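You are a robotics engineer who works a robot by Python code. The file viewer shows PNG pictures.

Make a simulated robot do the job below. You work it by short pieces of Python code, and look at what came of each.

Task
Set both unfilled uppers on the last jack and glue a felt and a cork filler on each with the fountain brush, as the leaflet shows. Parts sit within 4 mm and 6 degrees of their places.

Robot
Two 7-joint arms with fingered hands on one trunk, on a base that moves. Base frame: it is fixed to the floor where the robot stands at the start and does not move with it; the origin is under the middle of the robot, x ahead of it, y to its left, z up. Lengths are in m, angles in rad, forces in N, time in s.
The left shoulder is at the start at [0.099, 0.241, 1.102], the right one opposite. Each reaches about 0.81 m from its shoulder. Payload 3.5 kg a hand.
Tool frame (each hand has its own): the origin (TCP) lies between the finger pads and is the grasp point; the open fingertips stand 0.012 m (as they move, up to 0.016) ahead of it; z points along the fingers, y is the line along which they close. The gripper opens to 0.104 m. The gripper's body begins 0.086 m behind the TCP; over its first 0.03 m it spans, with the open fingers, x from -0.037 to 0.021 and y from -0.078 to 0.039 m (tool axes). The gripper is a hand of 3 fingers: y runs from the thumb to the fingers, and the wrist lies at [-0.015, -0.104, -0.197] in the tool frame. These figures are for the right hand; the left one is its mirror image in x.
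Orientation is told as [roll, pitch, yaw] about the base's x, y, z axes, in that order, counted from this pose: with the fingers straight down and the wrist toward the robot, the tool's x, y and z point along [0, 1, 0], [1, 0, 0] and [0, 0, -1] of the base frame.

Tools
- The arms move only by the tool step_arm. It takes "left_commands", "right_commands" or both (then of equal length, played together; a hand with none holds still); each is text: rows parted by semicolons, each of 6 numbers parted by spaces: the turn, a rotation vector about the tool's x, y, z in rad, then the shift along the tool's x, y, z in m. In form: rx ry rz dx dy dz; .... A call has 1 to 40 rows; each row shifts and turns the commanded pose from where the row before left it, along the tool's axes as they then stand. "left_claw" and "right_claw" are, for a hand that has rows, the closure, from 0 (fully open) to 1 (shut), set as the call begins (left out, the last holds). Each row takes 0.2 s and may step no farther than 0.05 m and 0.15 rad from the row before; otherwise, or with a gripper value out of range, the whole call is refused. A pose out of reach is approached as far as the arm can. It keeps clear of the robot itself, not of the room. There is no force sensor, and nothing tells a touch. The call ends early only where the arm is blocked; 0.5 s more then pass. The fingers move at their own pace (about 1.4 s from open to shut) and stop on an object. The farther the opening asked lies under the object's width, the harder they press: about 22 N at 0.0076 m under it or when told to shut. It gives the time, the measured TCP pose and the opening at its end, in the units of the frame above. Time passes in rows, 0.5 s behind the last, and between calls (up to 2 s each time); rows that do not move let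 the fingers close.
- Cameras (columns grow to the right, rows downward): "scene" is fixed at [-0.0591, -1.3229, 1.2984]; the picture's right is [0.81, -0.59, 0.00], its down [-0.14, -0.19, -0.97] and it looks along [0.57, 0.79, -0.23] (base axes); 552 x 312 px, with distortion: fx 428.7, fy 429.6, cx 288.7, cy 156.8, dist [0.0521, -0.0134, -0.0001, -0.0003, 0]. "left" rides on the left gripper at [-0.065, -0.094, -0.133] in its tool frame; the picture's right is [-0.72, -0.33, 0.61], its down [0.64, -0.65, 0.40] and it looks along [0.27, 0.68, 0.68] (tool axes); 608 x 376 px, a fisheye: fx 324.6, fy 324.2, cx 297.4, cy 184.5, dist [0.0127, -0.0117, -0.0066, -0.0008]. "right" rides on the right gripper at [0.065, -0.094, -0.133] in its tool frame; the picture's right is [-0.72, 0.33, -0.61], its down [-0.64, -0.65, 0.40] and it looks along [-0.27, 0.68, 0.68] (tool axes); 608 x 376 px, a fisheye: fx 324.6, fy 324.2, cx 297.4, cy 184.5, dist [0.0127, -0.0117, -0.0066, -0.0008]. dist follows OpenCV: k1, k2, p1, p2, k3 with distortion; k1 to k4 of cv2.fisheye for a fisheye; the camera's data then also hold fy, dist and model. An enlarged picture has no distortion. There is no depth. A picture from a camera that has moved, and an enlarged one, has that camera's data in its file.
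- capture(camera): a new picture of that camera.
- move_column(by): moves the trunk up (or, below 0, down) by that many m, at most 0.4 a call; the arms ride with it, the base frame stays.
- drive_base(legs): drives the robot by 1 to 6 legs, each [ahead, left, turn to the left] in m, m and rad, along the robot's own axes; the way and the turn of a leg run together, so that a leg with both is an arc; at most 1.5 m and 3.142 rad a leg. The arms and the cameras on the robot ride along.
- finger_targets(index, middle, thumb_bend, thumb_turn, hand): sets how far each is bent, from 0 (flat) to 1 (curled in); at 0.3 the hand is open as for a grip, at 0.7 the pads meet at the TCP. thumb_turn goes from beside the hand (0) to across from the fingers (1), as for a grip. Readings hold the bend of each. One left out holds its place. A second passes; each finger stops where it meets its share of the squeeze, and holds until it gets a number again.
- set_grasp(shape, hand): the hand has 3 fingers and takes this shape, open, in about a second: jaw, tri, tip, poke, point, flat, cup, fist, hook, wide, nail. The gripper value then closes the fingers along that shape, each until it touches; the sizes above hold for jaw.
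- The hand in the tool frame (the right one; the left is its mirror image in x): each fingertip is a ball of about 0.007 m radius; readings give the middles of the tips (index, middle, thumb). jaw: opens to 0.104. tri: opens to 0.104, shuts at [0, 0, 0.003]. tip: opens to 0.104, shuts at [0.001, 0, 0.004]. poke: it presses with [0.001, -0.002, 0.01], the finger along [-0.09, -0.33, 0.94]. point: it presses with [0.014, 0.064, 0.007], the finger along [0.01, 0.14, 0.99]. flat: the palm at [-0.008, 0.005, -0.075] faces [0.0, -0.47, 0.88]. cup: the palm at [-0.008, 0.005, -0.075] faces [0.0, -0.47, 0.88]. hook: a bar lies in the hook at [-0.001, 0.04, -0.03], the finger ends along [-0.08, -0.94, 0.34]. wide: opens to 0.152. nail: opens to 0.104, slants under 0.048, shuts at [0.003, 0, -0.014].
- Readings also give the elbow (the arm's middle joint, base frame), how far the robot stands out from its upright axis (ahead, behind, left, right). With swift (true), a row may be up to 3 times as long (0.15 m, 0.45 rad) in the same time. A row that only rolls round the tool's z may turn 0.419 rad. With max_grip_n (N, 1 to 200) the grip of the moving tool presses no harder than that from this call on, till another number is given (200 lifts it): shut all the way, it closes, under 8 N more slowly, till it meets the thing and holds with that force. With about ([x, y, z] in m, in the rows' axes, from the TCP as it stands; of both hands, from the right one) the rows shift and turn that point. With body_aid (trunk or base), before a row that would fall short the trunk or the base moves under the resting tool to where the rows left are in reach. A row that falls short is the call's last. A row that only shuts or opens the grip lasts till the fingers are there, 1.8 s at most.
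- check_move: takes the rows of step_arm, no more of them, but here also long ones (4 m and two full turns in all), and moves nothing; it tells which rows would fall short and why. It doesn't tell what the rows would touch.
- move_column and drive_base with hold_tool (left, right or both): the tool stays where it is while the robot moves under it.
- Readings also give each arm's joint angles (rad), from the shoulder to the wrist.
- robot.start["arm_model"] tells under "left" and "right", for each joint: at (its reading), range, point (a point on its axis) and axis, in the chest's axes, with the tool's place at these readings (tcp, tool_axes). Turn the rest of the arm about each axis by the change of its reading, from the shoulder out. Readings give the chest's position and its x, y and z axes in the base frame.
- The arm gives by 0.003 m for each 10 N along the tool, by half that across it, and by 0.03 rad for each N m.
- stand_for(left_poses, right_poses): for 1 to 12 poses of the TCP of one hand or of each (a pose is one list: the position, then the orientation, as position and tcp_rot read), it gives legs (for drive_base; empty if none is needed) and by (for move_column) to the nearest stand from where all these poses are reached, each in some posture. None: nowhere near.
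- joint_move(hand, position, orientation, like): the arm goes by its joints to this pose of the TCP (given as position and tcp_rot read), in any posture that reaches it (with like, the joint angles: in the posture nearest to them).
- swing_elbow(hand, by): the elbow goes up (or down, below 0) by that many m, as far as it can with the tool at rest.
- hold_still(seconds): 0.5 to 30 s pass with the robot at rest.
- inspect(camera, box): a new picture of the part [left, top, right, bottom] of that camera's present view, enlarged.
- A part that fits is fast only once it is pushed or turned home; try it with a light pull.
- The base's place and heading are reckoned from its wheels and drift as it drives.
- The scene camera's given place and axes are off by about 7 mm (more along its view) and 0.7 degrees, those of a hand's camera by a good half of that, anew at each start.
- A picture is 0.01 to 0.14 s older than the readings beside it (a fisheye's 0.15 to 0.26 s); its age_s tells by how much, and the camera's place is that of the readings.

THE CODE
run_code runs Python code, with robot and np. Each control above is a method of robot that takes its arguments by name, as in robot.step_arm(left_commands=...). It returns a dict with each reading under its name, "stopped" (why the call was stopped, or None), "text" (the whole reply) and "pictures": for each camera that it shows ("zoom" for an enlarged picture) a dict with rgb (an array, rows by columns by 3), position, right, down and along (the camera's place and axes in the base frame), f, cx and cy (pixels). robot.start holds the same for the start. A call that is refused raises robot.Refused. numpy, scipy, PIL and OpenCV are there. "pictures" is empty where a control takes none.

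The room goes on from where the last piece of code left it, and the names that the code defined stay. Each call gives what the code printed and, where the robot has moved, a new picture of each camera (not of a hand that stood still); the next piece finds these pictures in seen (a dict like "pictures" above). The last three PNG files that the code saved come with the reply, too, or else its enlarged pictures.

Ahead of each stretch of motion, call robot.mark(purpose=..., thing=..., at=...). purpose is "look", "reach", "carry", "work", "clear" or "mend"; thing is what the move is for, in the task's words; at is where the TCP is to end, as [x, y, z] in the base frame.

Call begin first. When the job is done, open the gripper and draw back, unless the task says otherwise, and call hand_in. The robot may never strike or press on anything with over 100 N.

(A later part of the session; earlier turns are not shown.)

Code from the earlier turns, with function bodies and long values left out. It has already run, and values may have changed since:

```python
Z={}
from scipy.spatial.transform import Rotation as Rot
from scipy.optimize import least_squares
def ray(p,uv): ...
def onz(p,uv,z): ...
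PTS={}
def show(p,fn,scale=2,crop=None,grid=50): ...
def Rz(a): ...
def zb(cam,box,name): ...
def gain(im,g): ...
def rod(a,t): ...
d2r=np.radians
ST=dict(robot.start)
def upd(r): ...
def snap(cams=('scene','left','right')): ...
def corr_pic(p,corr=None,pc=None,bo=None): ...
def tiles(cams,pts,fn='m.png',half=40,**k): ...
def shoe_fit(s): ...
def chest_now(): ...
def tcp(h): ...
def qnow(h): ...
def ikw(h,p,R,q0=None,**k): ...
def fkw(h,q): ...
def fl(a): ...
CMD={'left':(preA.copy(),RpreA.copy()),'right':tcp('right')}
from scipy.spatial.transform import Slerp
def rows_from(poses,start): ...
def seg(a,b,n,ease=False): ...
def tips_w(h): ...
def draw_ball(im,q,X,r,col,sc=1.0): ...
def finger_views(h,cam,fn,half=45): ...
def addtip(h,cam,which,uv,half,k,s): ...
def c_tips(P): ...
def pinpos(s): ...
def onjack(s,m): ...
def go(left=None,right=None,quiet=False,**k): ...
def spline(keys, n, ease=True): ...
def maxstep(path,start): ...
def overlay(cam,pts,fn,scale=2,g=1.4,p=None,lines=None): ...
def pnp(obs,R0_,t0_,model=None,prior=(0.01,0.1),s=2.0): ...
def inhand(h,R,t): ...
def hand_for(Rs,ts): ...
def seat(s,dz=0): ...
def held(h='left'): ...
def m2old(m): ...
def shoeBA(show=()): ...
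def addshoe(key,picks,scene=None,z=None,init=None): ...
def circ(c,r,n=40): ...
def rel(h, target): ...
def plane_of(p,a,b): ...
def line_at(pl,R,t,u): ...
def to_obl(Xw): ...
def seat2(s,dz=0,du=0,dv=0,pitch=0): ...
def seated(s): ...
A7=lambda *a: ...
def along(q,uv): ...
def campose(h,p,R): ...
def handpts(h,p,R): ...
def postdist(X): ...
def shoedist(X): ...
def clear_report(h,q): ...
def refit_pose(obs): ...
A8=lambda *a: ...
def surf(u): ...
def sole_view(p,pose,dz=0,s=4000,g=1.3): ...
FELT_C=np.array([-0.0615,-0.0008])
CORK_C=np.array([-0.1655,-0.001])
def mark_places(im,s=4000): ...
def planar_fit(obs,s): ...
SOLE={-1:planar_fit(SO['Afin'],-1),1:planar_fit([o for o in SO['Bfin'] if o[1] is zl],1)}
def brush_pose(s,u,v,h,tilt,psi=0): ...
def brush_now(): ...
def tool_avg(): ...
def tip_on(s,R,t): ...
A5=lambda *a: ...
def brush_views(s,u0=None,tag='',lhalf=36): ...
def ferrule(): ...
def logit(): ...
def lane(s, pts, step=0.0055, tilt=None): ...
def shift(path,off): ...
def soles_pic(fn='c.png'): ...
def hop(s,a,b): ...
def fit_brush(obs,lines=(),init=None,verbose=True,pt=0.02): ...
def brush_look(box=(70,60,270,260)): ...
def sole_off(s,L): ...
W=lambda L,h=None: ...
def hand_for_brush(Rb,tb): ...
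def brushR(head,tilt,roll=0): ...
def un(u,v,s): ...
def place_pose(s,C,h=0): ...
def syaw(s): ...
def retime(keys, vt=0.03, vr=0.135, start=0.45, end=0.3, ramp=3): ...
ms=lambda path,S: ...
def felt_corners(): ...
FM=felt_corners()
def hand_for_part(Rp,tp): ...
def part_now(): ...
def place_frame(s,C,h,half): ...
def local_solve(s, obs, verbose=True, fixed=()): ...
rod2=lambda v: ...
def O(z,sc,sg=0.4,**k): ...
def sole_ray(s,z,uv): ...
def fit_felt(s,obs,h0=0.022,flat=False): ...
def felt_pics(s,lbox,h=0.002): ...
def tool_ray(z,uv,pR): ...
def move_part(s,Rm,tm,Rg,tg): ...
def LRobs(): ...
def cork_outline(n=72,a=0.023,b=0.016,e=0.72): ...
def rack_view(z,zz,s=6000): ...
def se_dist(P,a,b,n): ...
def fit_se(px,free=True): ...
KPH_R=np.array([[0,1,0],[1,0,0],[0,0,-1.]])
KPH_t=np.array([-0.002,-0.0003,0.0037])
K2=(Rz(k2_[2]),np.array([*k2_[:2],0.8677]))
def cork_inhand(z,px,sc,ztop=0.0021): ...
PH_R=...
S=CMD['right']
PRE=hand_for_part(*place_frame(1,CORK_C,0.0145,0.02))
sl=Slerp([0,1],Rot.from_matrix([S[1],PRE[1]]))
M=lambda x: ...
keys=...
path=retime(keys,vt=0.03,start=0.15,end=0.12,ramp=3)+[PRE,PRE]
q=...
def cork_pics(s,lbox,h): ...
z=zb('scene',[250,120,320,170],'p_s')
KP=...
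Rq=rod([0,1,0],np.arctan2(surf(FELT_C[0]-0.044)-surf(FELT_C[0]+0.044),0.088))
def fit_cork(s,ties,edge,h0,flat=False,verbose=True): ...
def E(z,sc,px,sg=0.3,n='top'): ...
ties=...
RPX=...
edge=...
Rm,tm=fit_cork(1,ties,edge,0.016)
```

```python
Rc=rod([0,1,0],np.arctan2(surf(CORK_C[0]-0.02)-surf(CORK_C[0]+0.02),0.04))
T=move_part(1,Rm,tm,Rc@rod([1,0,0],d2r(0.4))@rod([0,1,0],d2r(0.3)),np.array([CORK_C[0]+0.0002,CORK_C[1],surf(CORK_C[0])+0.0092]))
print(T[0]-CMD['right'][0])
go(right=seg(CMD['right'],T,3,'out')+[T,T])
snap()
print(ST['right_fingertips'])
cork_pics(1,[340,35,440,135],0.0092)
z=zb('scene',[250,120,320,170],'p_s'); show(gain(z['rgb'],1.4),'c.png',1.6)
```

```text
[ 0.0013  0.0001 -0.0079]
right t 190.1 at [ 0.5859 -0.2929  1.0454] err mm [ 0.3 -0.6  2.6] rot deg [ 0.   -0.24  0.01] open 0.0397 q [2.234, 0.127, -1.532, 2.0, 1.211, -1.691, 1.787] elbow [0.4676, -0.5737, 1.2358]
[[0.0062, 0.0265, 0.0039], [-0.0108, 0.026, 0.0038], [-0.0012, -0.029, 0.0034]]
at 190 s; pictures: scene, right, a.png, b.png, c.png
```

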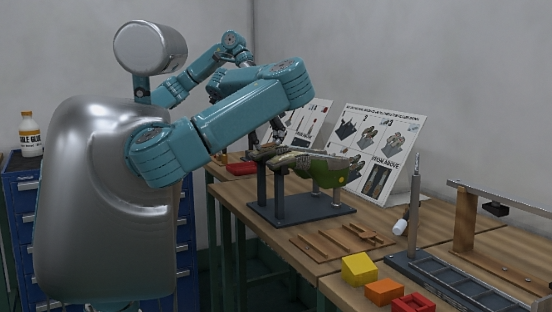

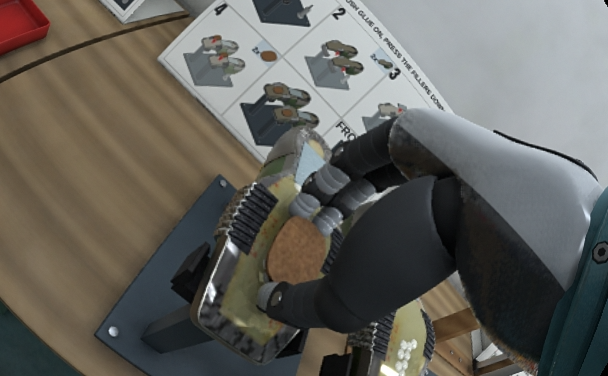

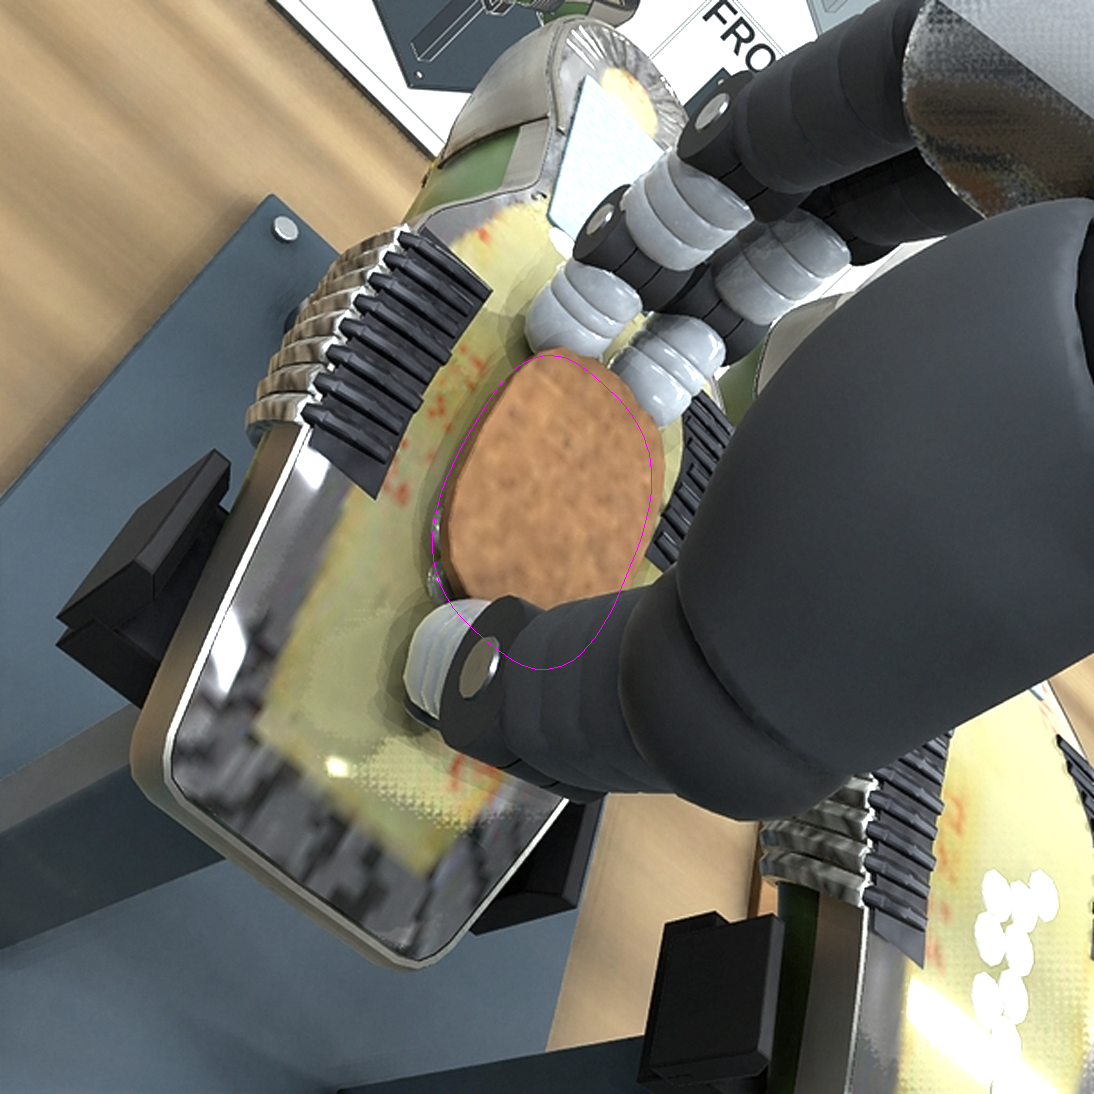

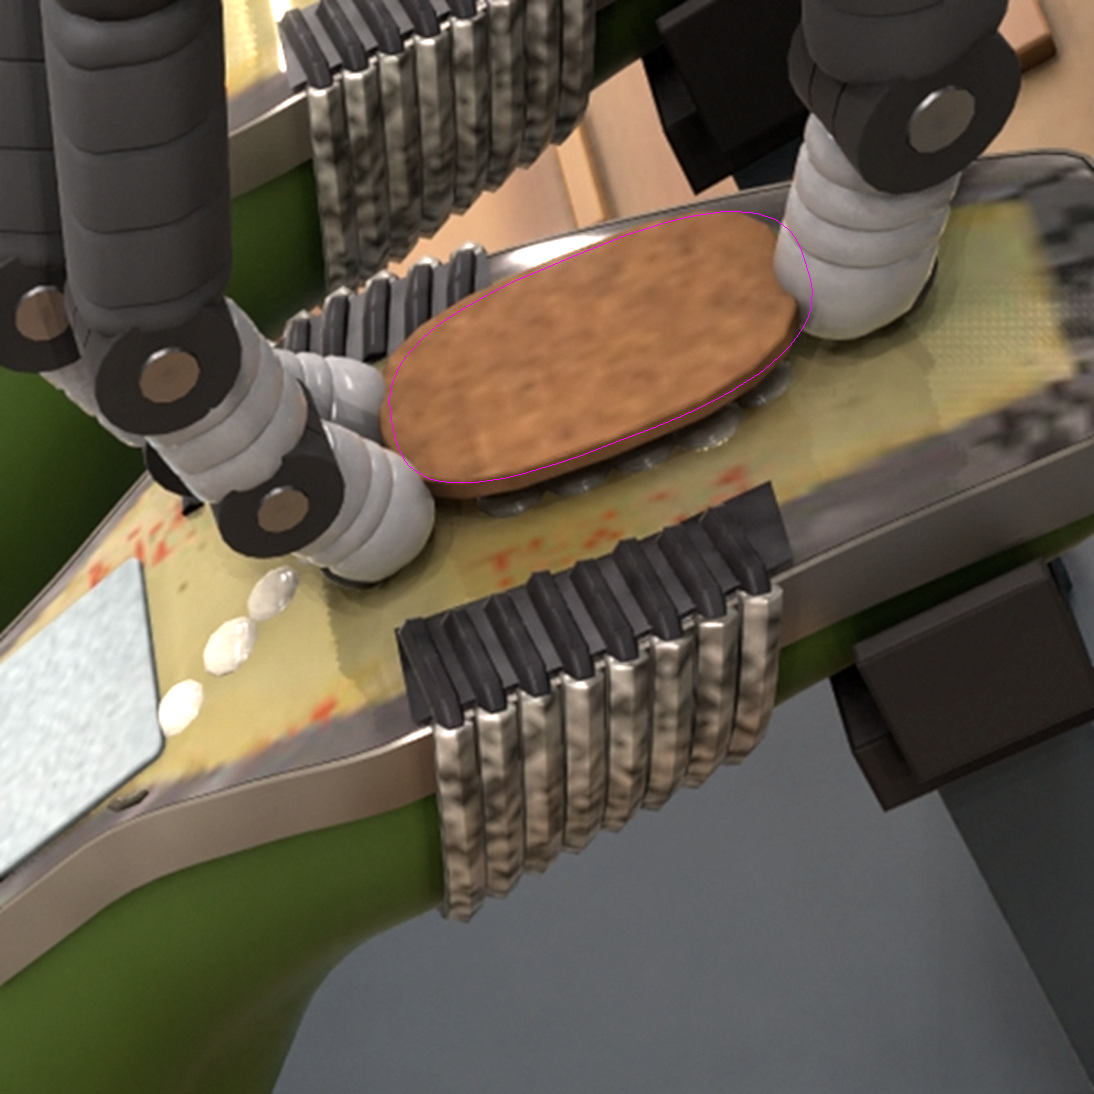

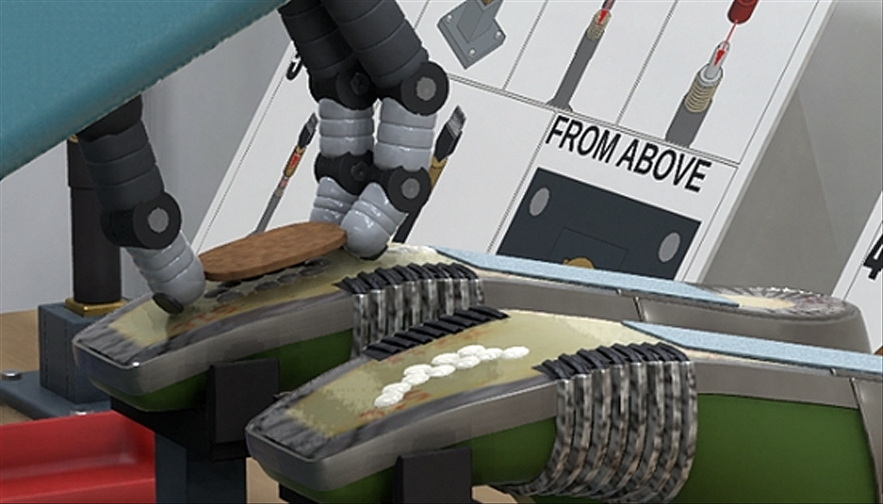

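```python
ties=O('p_r',1.8,sLb=(493,290),sLf=(376,499),fd=(547,218),fa=(586,74),sRf=(644,554),scr_farL=(285,229))+O('p_l2',1.8,sLb=(395,629),sLf=(771,482),sRb=(183,516),fc=(137,554),fd=(164,754),B=(272,594),C=(230,646))+O('p_s',1.6,0.6,sRf=(335,285),fb=(744,303))
edge=E('p_r',1.8,RPX)+E('p_l2',1.8,[(707,212),(745,213),(771,226),(655,223),(585,249),(515,279),(450,312),(410,340),(388,373),(381,410),(388,440),(440,483),(500,476),(570,454),(650,423),(728,384),(776,346),(797,312)])
edge+=E('p_s',1.6,[(204,252),(246,236),(296,224),(328,223),(343,231)],0.5)+E('p_s',1.6,[(211,281),(251,279),(296,266),(331,251)],0.5,'bot')
Rm,tm=fit_cork(1,ties,edge,0.009)
```

```text
cork du,dv [ 0.2 -0.7] h 11.0 roll,pitch,yaw [ 0.3 -0.   0.7] sd [0.2 0.3 0.3] [0.4 0.4 0.9] max res 2.4
  left [-0.1  0.2  0.6 -2.1 -1.8 -4. ]
  right [-1.5  0.2  0.5  3.5  0.1 -3.3]
  scene [ 0.2  0.1  0.   1.8  2.5 -0.5]
at 190 s; pictures: none, as the robot has not moved
```

```python
S0=CMD['right']; S=(S0[0]+[0,0,0.0018],S0[1])
UP=(S[0]-S[1][:,2]*0.012,S[1])
go(right=[S,S,S,S]+seg(S,UP,2)+[UP],right_claw=0.47)
snap()
print(ST['right_fingertips'])
cork_pics(1,[340,35,440,135],0.003)
z=zb('scene',[250,120,320,170],'p_s'); show(gain(z['rgb'],1.4),'c.png',1.6)
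```

```text
right t 191.7 at [ 0.5823 -0.2916  1.0571] err mm [-1.3  0.3  0.7] rot deg [0.14 0.1  0.03] open 0.0542 q [2.251, 0.129, -1.504, 1.986, 1.243, -1.705, 1.768] elbow [0.4622, -0.5688, 1.2413]
[[0.0052, 0.0344, 0.004], [-0.0114, 0.0333, 0.0045], [-0.0008, -0.0356, 0.0025]]
at 192 s; pictures: scene, right, a.png, b.png, c.png
```

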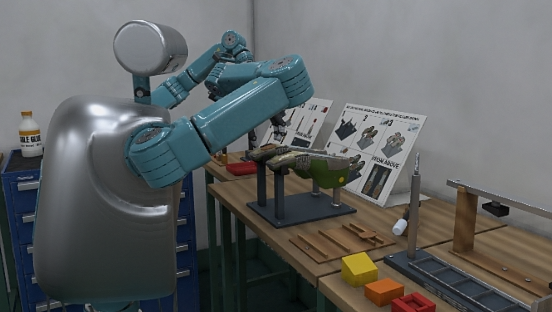

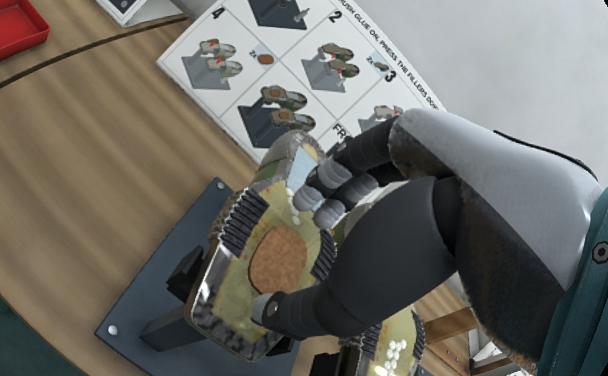

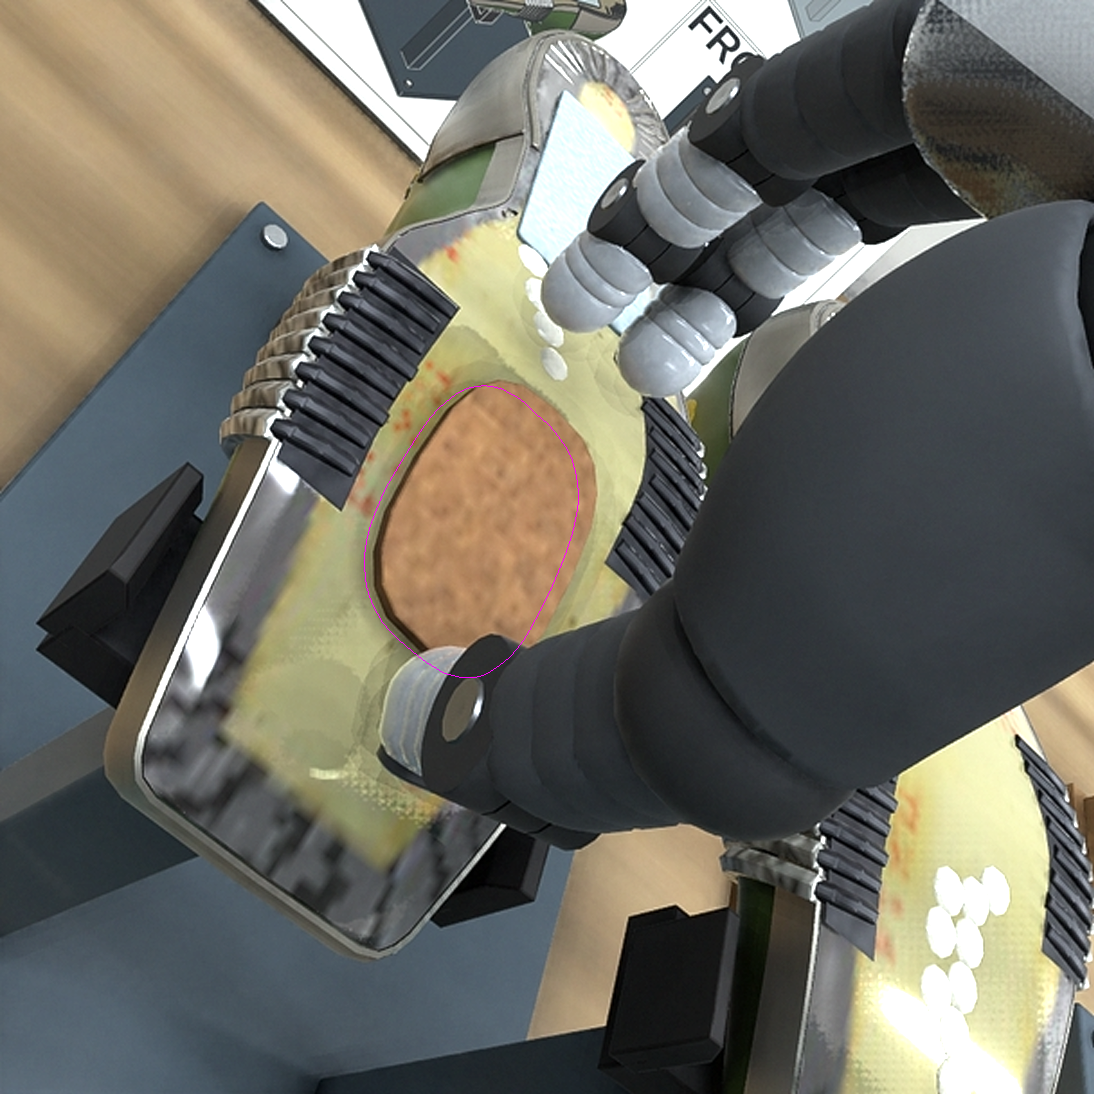

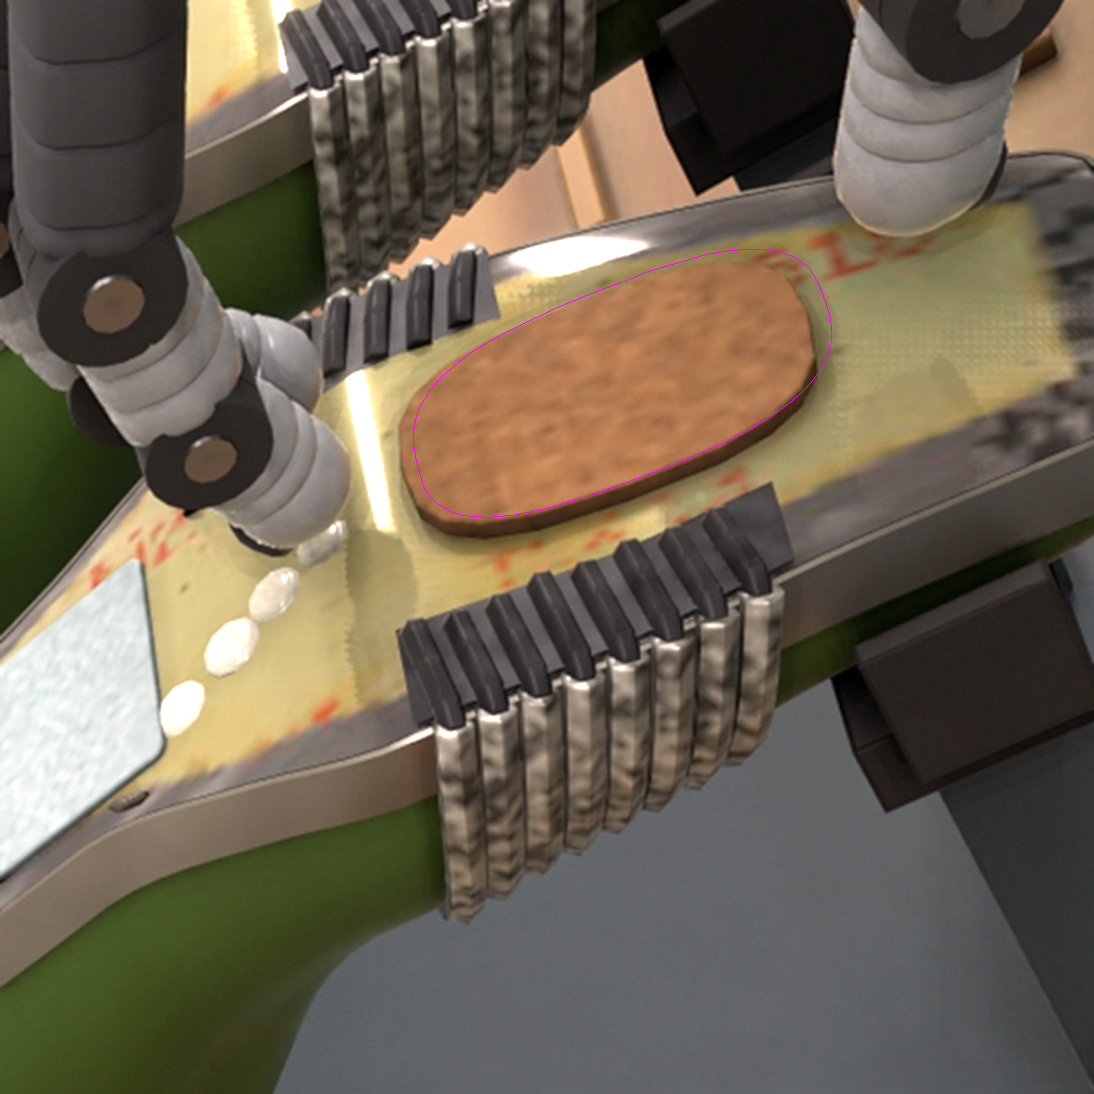

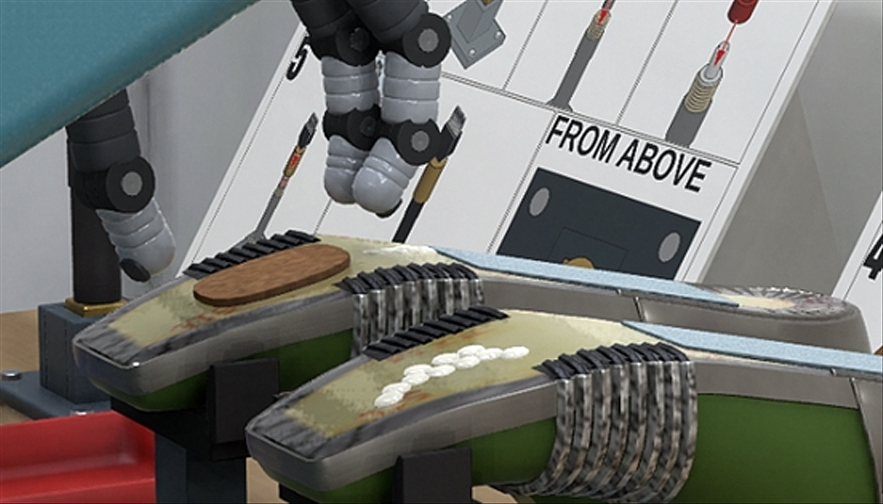

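```python
ties=O('p_r',1.8,sLb=(459,306),sLf=(342,510),fd=(517,237),fa=(564,90),sRf=(607,565),A=(554,364),scr_farL=(275,237))+O('p_l2',1.8,sLb=(396,629),sLf=(772,482),sRf=(500,318),sRb=(184,516),fc=(138,555),fd=(165,754),B=(273,594),C=(231,647))+O('p_s',1.6,0.6,sRf=(335,285),fb=(744,303))
edge=E('p_r',1.8,[(505,381),(475,387),(448,413),(418,456),(392,508),(380,552),(383,590),(402,622),(530,388),(558,407),(580,433),(594,462),(597,490),(588,540),(568,592),(548,630)])+E('p_l2',1.8,[(715,255),(750,262),(780,275),(803,303),(815,345),(805,378),(765,415),(700,452),(620,484),(545,510),(485,520),(442,512),(415,487),(401,450),(402,415),(420,388),(460,357),(530,320),(600,290),(660,267)])
edge+=E('p_s',1.6,[(200,280),(245,261),(296,246),(330,245),(347,254)],0.5)+E('p_s',1.6,[(208,305),(250,303),(296,289),(335,273)],0.5,'bot')
Rm,tm=fit_cork(1,ties,edge,0.003)
Rm,tm=fit_cork(1,ties,edge,0.003,flat=True,verbose=False)
```

```text
cork du,dv [ 0.8 -0.9] h 4.0 roll,pitch,yaw [-0.4 -2.5  1.9] sd [0.2 0.2 0.3] [0.4 0.4 0.8] max res 2.5
  left [-0.2  1.   1.3 -1.6 -3.4 -6. ]
  right [ 0.5 -0.1 -1.5  4.  -0.3 -1.2]
  scene [ 0.1  0.1 -0.   1.2  1.2 -0.1]
cork du,dv [ 0.8 -1. ] h 3.9 roll,pitch,yaw [-0.3 -2.2  1.6] sd [0.2 0.2 0.2] [0.4 0.4 0.8] max res 2.5
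at 192 s; pictures: none, as the robot has not moved
```

```python
n_=S[1][:,2]; PR=(S[0]+n_*0.0048,S[1])
robot.mark(purpose='work',thing='cork filler',at=[round(float(x),4) for x in PR[0]])
path=[(S[0]+n_*d,S[1]) for d in (-0.012,-0.0115,-0.010,-0.007,-0.004,-0.001,0.002,0.0048)]+[PR]*6
go(right=path,right_claw=1.0,max_grip_n=20)
snap()
print(ST['right_fingertips'],S[1].T@(tcp('right')[0]-PR[0])*1000)
cork_pics(1,[340,35,440,135],0.003)
z=zb('scene',[250,120,320,170],'p_s'); show(gain(z['rgb'],1.4),'c.png',1.6)
```

```text
right t 196.3 at [ 0.5851 -0.294   1.0466] err mm [-1.4 -1.5  6.8] rot deg [ 0.37 -0.61 -0.26] open 0.0 q [2.232, 0.131, -1.522, 2.002, 1.21, -1.698, 1.789] elbow [0.4631, -0.5723, 1.2334]
[[0.0059, 0.003, 0.0045], [-0.0095, 0.0021, 0.0024], [-0.0021, -0.0031, 0.0013]] [-1.7466 -0.055  -6.8368]
at 196 s; pictures: scene, right, a.png, b.png, c.png
```

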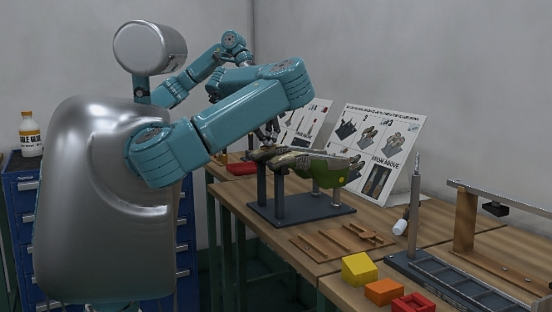

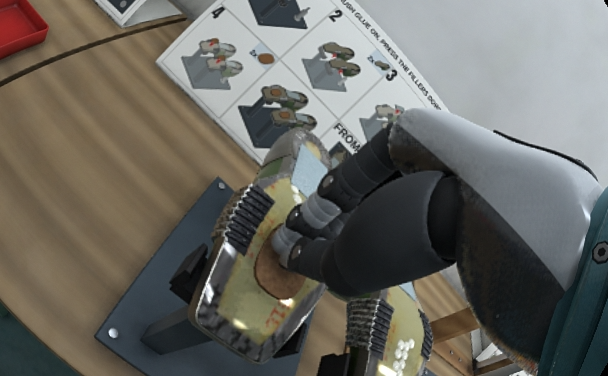

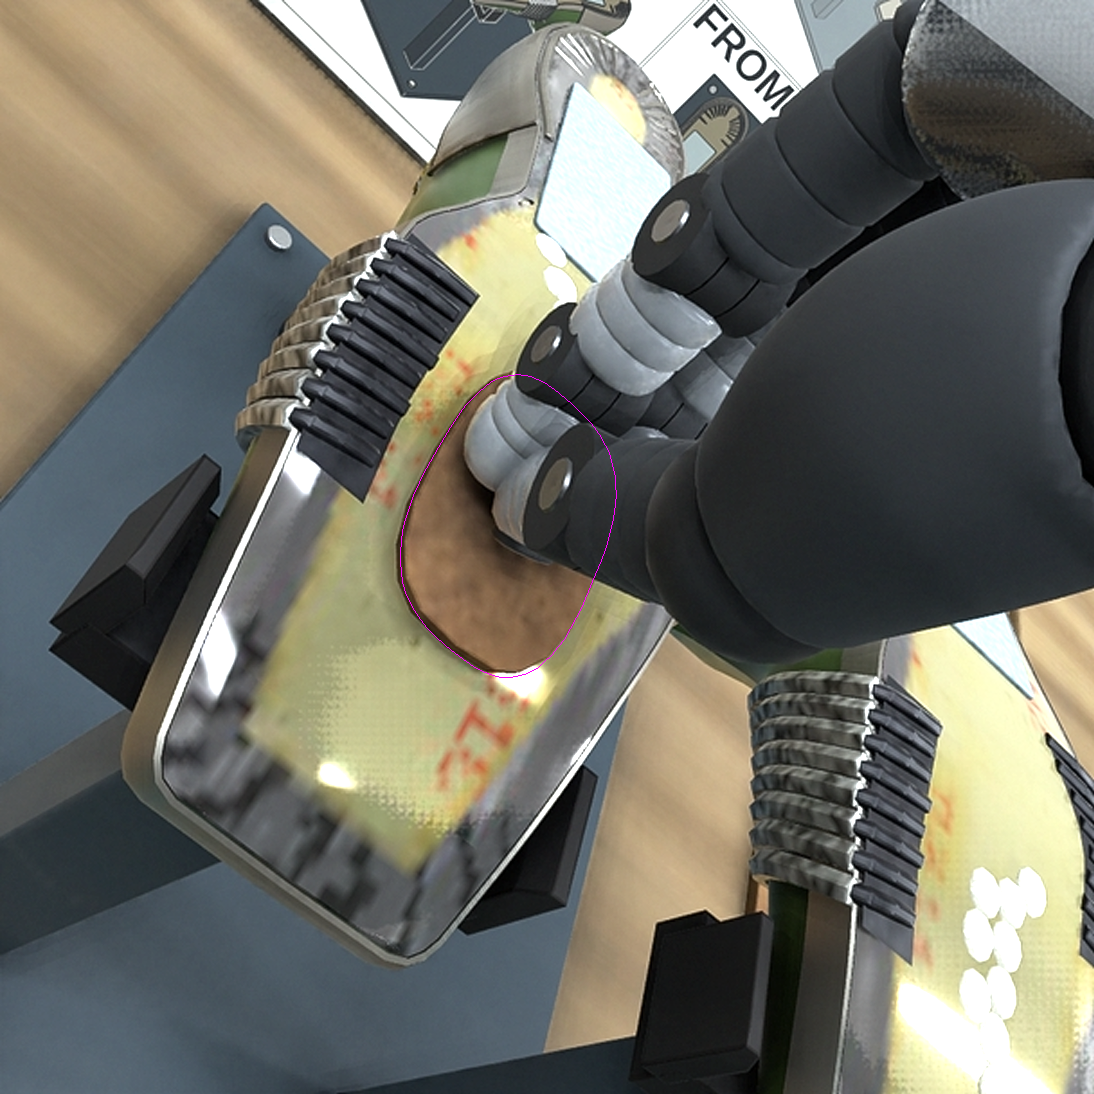

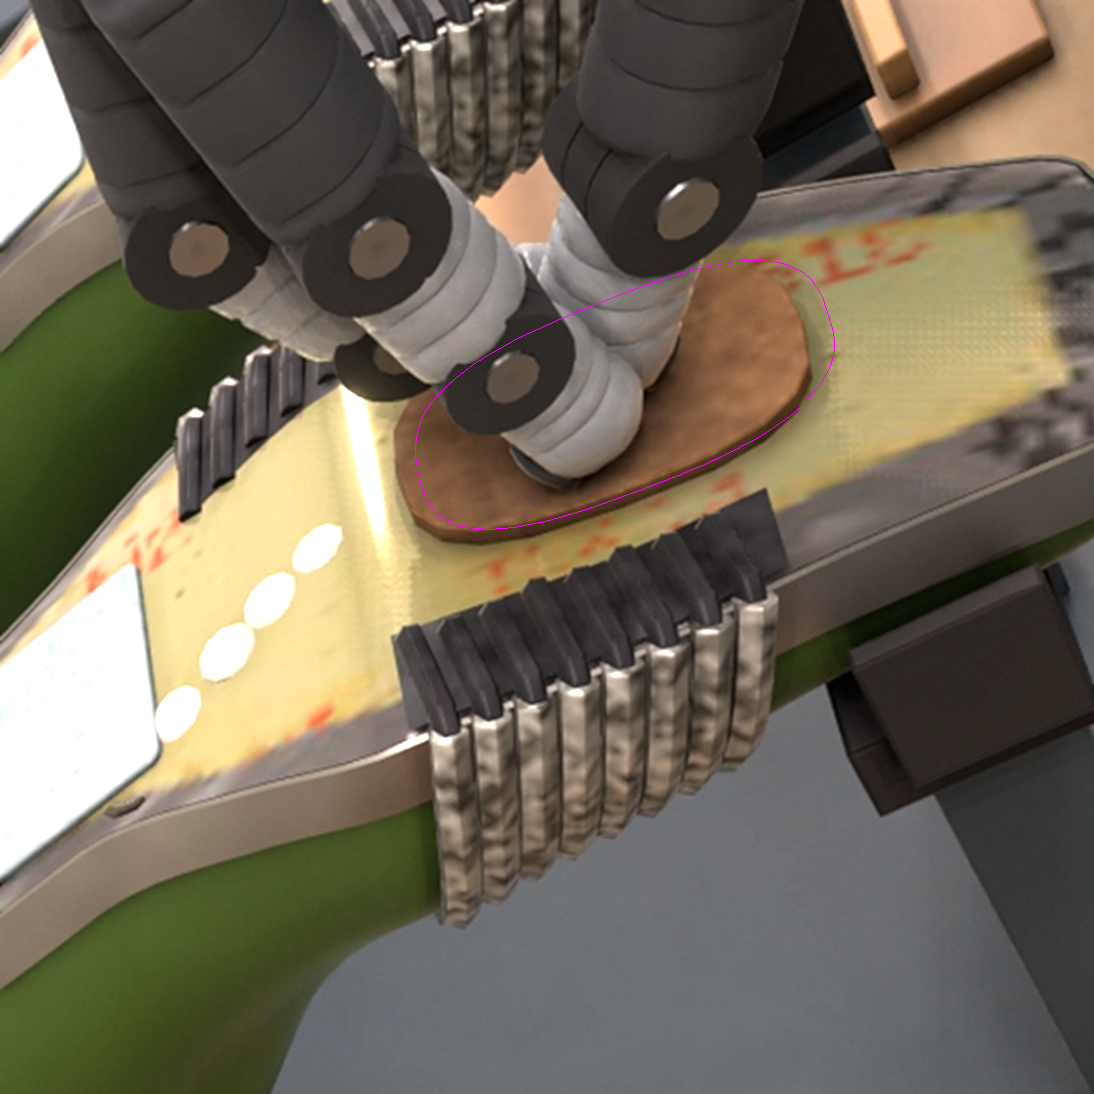

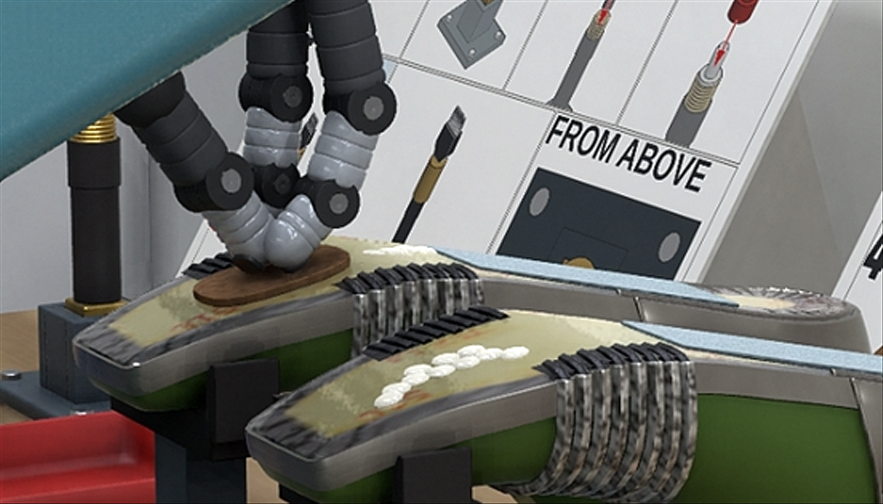

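```python
PH_R,PH_t=KPH_R,KPH_t
S=CMD['right']; GK=hand_for_part(*K2); GK=(np.array([*GK[0][:2],0.8712]),GK[1])
sl=Slerp([0,1],Rot.from_matrix([S[1],GK[1]])); M=lambda x:sl(x).as_matrix()
keys=[S,(S[0]-S[1][:,2]*0.026,S[1]),(np.array([0.595,-0.39,1.088]),M(0.15)),(np.array([0.625,-0.53,1.068]),M(0.55)),(np.array([0.645,-0.615,0.985]),M(0.92)),(GK[0]+[0,0,0.048],GK[1]),(GK[0]+[0,0,0.02],GK[1]),GK]
path=retime(keys,vt=0.036,start=0.3,end=0.12,ramp=4)+[GK,GK]
print(len(path),ms(path,S),[round(float((p[0]-S[0])@-S[1][:,2]),4) for p in path[:3]])
chk=robot.check_move(right_commands=rows_from(path,S))['text']; print(chk)
q=qnow('right')
for p,R in path[::3]:
    q,err,mg,P=ikw('right',p,R,q); print(np.round(q,2),round(mg,2),clear_report('right',q))
assert chk.startswith('every row')
robot.mark(purpose='reach',thing='cork filler',at=[round(float(x),4) for x in GK[0]])
go(right=path[:2],quiet=True)
go(right=path[2:],right_claw=0.39)
snap()
z=zb('right',[190,160,400,370],'g_r'); 
overlay('right',{},'a.png',scale=1.6,p=z,lines=[cork_outline()@K2[0].T+K2[1]+[0,0,0.0014]])
z=zb('scene',[335,210,400,255],'g_s'); show(gain(z['rgb'],1.4),'b.png',1.8)
soles_pic()
```

```text
21 (np.float64(0.03439607490556462), np.float64(0.02104703948330426)) [0.0103, 0.0266, 0.0369]
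every row is in reach
right fingertips at the last pose, as now bent (base frame): [[0.652, -0.633, 0.866], [0.65, -0.649, 0.867], [0.646, -0.64, 0.868]]
[ 2.36  0.12 -1.62  1.98  1.31 -1.57  1.81] 0.43 tcp [ 0.584 -0.292  1.05 ] elbow [ 0.45 -0.57  1.27] post 0.266 shoes 0.001
[ 2.39  0.29 -1.57  2.03  1.36 -1.58  1.68] 0.43 tcp [ 0.588 -0.337  1.083] elbow [ 0.43 -0.62  1.27] post 0.253 shoes 0.024
[ 2.31  0.62 -1.53  2.11  1.34 -1.56  1.44] 0.4 tcp [ 0.604 -0.439  1.085] elbow [ 0.4  -0.71  1.23] post 0.221 shoes 0.028
[ 2.15  0.89 -1.46  2.06  1.3  -1.51  1.13] 0.45 tcp [ 0.627 -0.537  1.065] elbow [ 0.36 -0.77  1.18] post 0.203 shoes 0.066
[ 1.89  1.05 -1.39  2.    1.2  -1.38  0.92] 0.51 tcp [ 0.644 -0.609  0.995] elbow [ 0.33 -0.8   1.13] post 0.122 shoes 0.096
[ 1.59  1.11 -1.33  1.97  1.04 -1.22  0.87] 0.54 tcp [ 0.649 -0.639  0.906] elbow [ 0.32 -0.8   1.08] post 0.084 shoes 0.089
[ 1.45  1.1  -1.27  1.96  0.95 -1.18  0.88] 0.55 tcp [ 0.649 -0.639  0.871] elbow [ 0.31 -0.8   1.06] post 0.084 shoes 0.089
right t 201.0 at [ 0.6514 -0.6379  0.8696] err mm [ 2.   0.8 -1.6] rot deg [ 0.09 -0.24 -0.08] open 0.0636 q [1.751, 1.124, -1.644, 1.969, 0.986, -1.058, 0.976] elbow [0.3162, -0.805, 1.0913]
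at 201 s; pictures: scene, right, a.png, b.png, c.png
```

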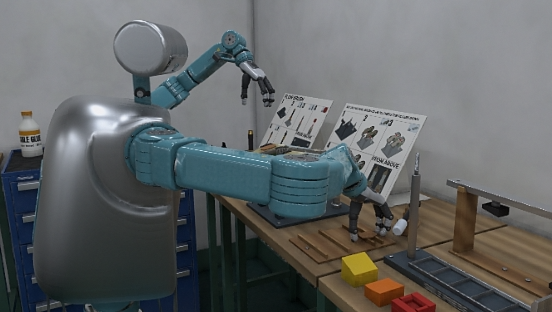

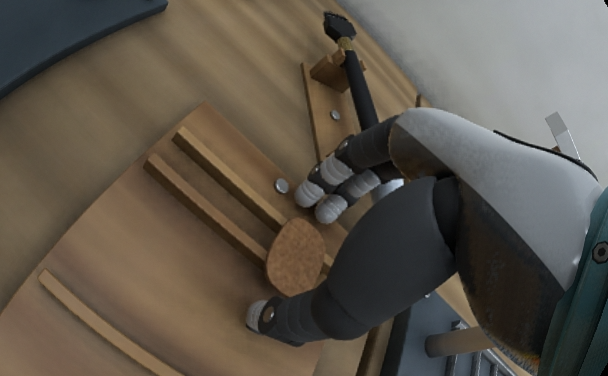

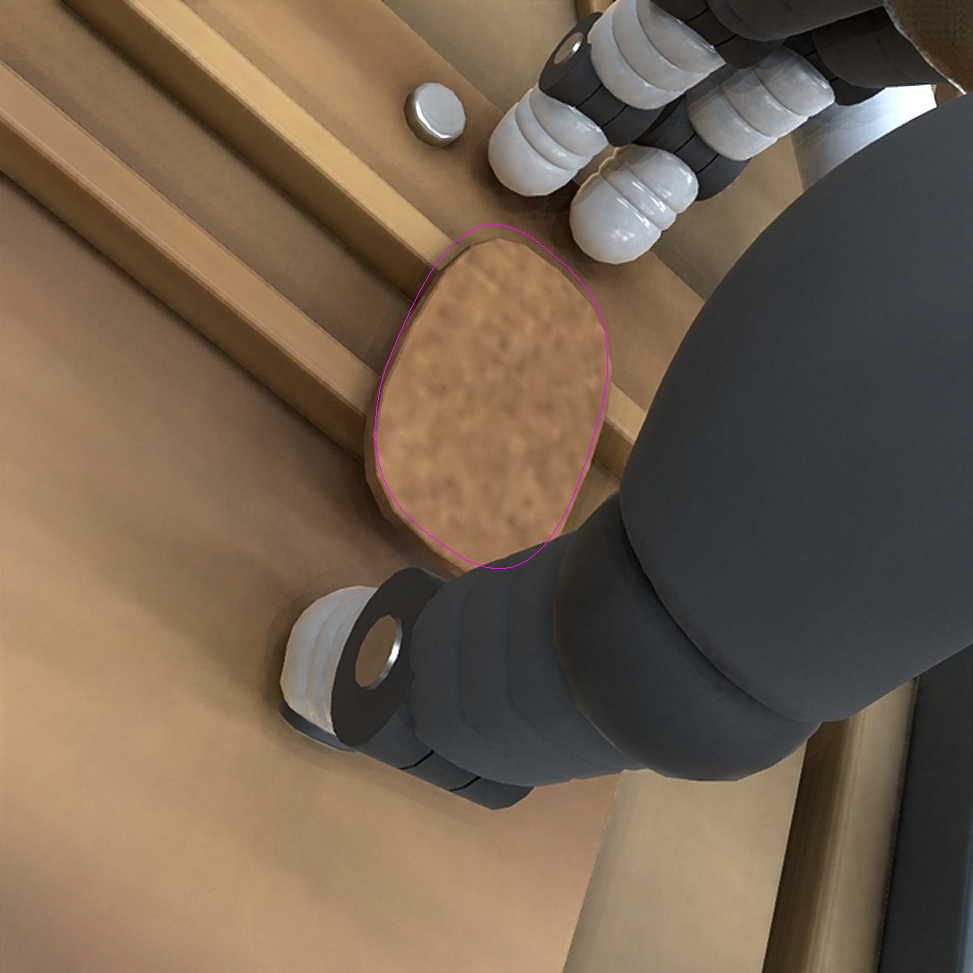

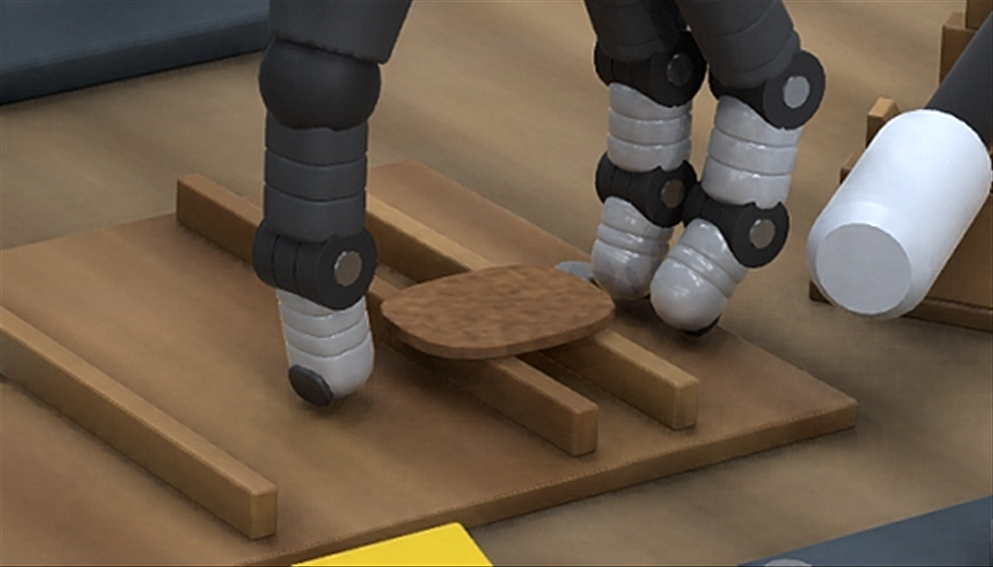

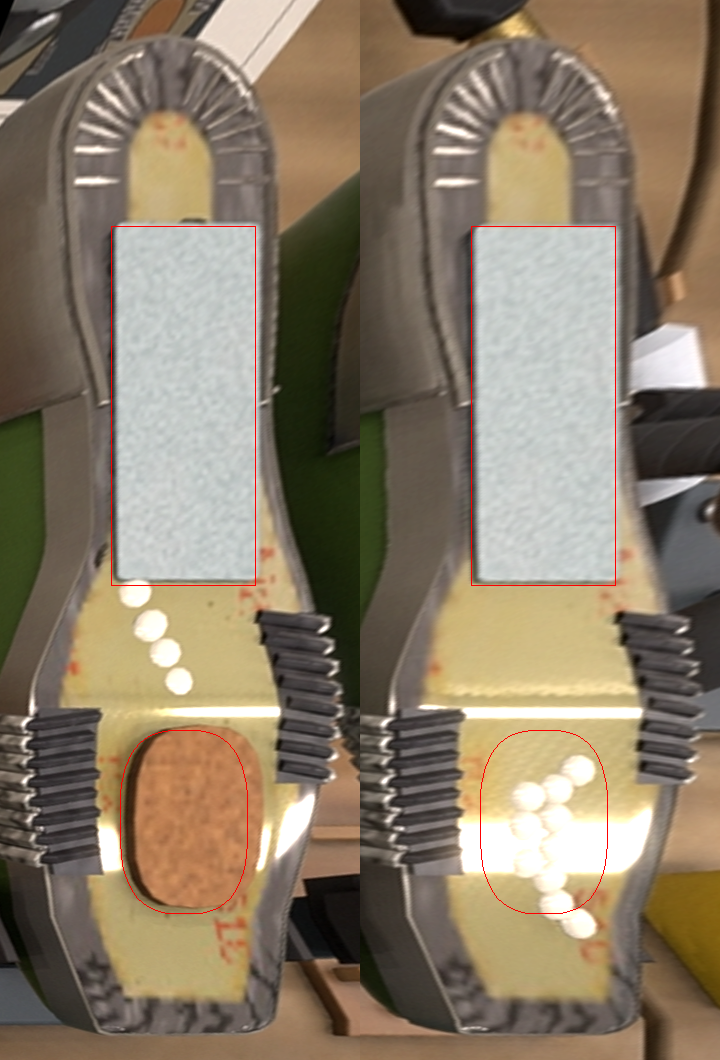

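```python
go(right=[GK],right_claw=1.0,max_grip_n=6)
print(ST['right_fingertips'])
snap(('scene','right'))
z=zb('right',[190,160,400,370],'g_r'); show(gain(z['rgb'],1.5),'a.png',1.6)
z=zb('scene',[335,210,400,255],'g_s'); show(gain(z['rgb'],1.4),'b.png',1.8)
```

```text
right t 202.9 at [ 0.6518 -0.6381  0.8701] err mm [ 2.4  0.6 -1.1] rot deg [ 0.09 -0.24  0.03] open 0.0289 q [1.752, 1.124, -1.644, 1.967, 0.986, -1.058, 0.976] elbow [0.3162, -0.805, 1.0913]
[[0.0064, 0.0234, 0.004], [-0.0106, 0.0202, 0.0051], [-0.0004, -0.0251, 0.003]]
at 203 s; pictures: scene, right, a.png, b.png
```

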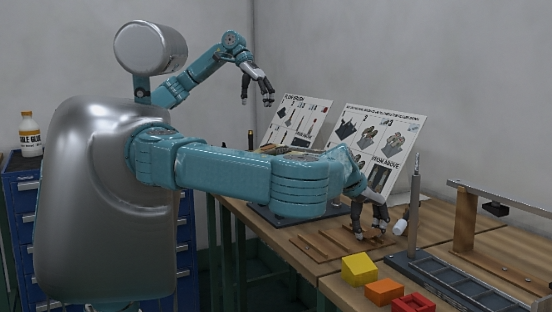

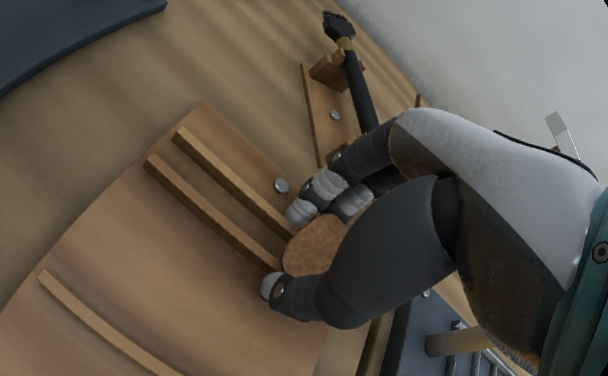

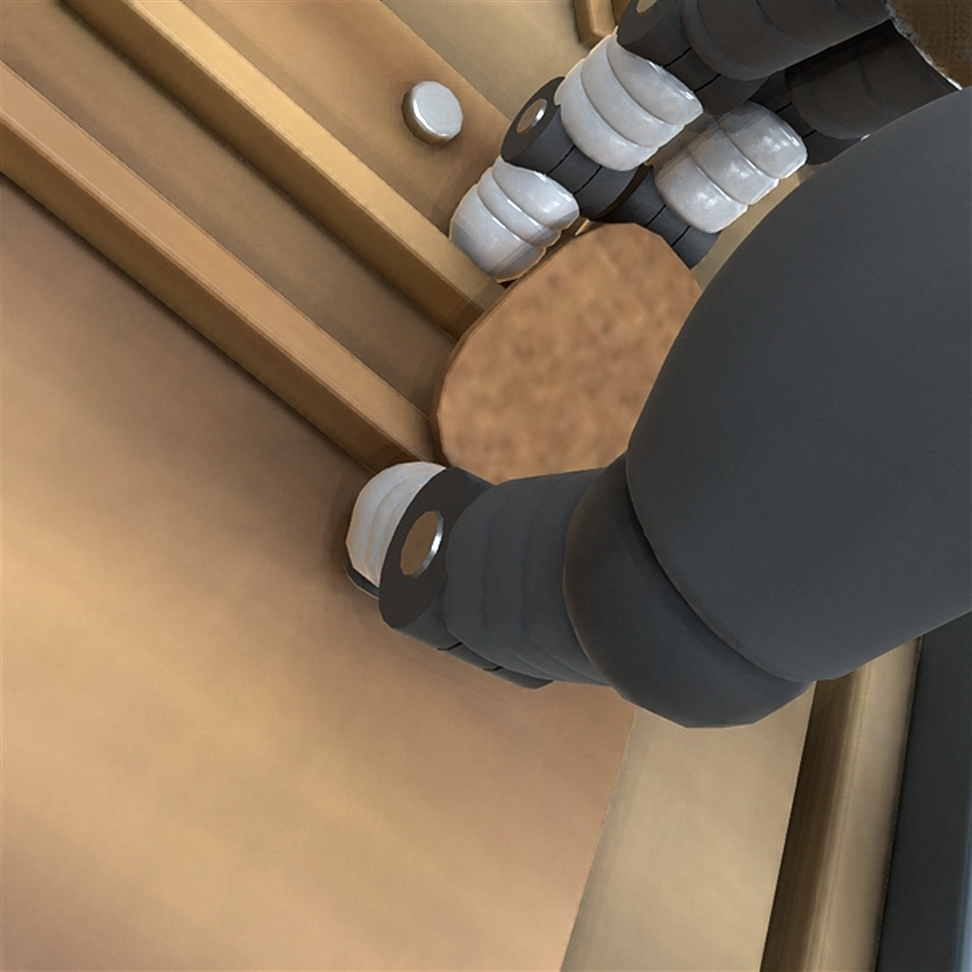

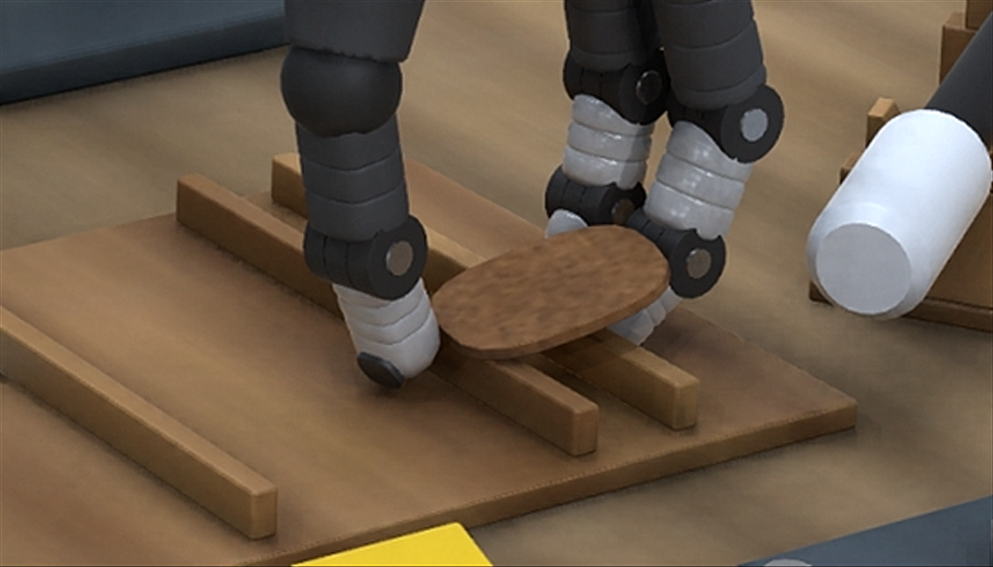

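```python
def fit_cork_w(edge,R0_,t0,flat=False):
    Eq=[(n,corr_pic(z)['position'],ray(corr_pic(z),uv)[0],sg) for n,z,uv,sg in edge]
    def f(x):
        R=rod2(x[3:6])@R0_; t=t0+x[:3]; r=[]
        for n,o,d,sg in Eq:
            o2=R.T@(o-t); d2=R.T@d; zz=-0.0028 if n=='bot' else 0
            P=o2+d2*(zz-o2[2])/d2[2]; dist=se_dist(P[None,:2],0.0229,0.016,2.86)[0]
            g=np.sign(P[:2])*np.abs(P[:2]/[0.0229,0.016])**1.86/[0.0229,0.016]; g/=np.linalg.norm(g)
            nn=np.cross([-g[1],g[0],0],d2); nn/=np.linalg.norm(nn)
            r.append(dist*abs(nn[:2]@g)*abs(g@P[:2])/np.linalg.norm(P[:2])/(sg*1e-3))
        if flat: r+=[x[2]/0.0002,x[3]/0.003,x[4]/0.003]
        return np.array(r)
    sol=least_squares(f,np.zeros(6),x_scale=1e-3); x=sol.x; R=rod2(x[3:6])@R0_; t=t0+x[:3]
    print('cork top centre',t,'rpy',Rot.from_matrix(R).as_euler('xyz',degrees=True).round(1),'max res',np.abs(sol.fun).max().round(1)); return R,t
edge=E('g_r',1.6,[(634,223),(600,224),(565,245),(520,281),(470,330),(444,375),(438,412),(446,455),(662,238),(690,270)],0.6)+E('g_s',1.8,[(433,299),(470,268),(540,241),(600,225),(630,229),(660,248),(668,268),(650,292),(600,317),(540,341),(490,349),(452,336)],0.4)
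Rw,tw=fit_cork_w(edge,Rz(d2r(-25))@rod([0,1,0],d2r(-15)),np.array([0.655,-0.647,0.875]))
print([ (Rw@v+tw).round(4) for v in np.array([[0.0229,0,0],[-0.0229,0,0],[0,0.016,0],[0,-0.016,0]])])
qs=corr_pic(Z['g_s'])
for nm,uv in dict(nearrail_end=(583,406),farrail_end=(683,381),nearrail_start=(193,180),farrail_start=(288,158)).items(): print(nm,onz(qs,un(*uv,1.8),0.8662))
print(tips_w('right'))
```

```text
cork top centre [ 0.6536 -0.6497  0.8753] rpy [  3.1 -15.9 -20.4] max res 1.0
[array([ 0.6743, -0.6574,  0.8815]), array([ 0.633, -0.642,  0.869]), array([ 0.659 , -0.6347,  0.8761]), array([ 0.6483, -0.6648,  0.8744])]
nearrail_end [ 0.6333 -0.6781  0.8662]
farrail_end [ 0.6567 -0.6814  0.8662]
nearrail_start [ 0.6497 -0.5535  0.8662]
farrail_start [ 0.6738 -0.5563  0.8662]
[[ 0.6757 -0.6339  0.8662]
 [ 0.6709 -0.6506  0.8651]
 [ 0.6268 -0.6361  0.867 ]]
at 203 s; pictures: none, as the robot has not moved
```

```python
robot.mark(purpose='mend',thing='cork filler',at=[round(float(x),4) for x in GK[0]])
go(right=[GK]*5,right_claw=0.39)
print(ST['right_fingertips'])
snap(('scene','right'))
z=zb('right',[190,160,400,370],'g_r'); show(gain(z['rgb'],1.5),'a.png',1.6)
z=zb('scene',[335,210,400,255],'g_s'); show(gain(z['rgb'],1.4),'b.png',1.8)
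```

```text
right t 204.9 at [ 0.6514 -0.6381  0.8698] err mm [ 2.   0.6 -1.4] rot deg [ 0.09 -0.24 -0.08] open 0.061 q [1.752, 1.124, -1.644, 1.969, 0.986, -1.058, 0.976] elbow [0.3162, -0.805, 1.0913]
[[0.0054, 0.0387, 0.0039], [-0.0112, 0.0391, 0.0043], [-0.0004, -0.0401, 0.004]]
at 205 s; pictures: scene, right, a.png, b.png
```

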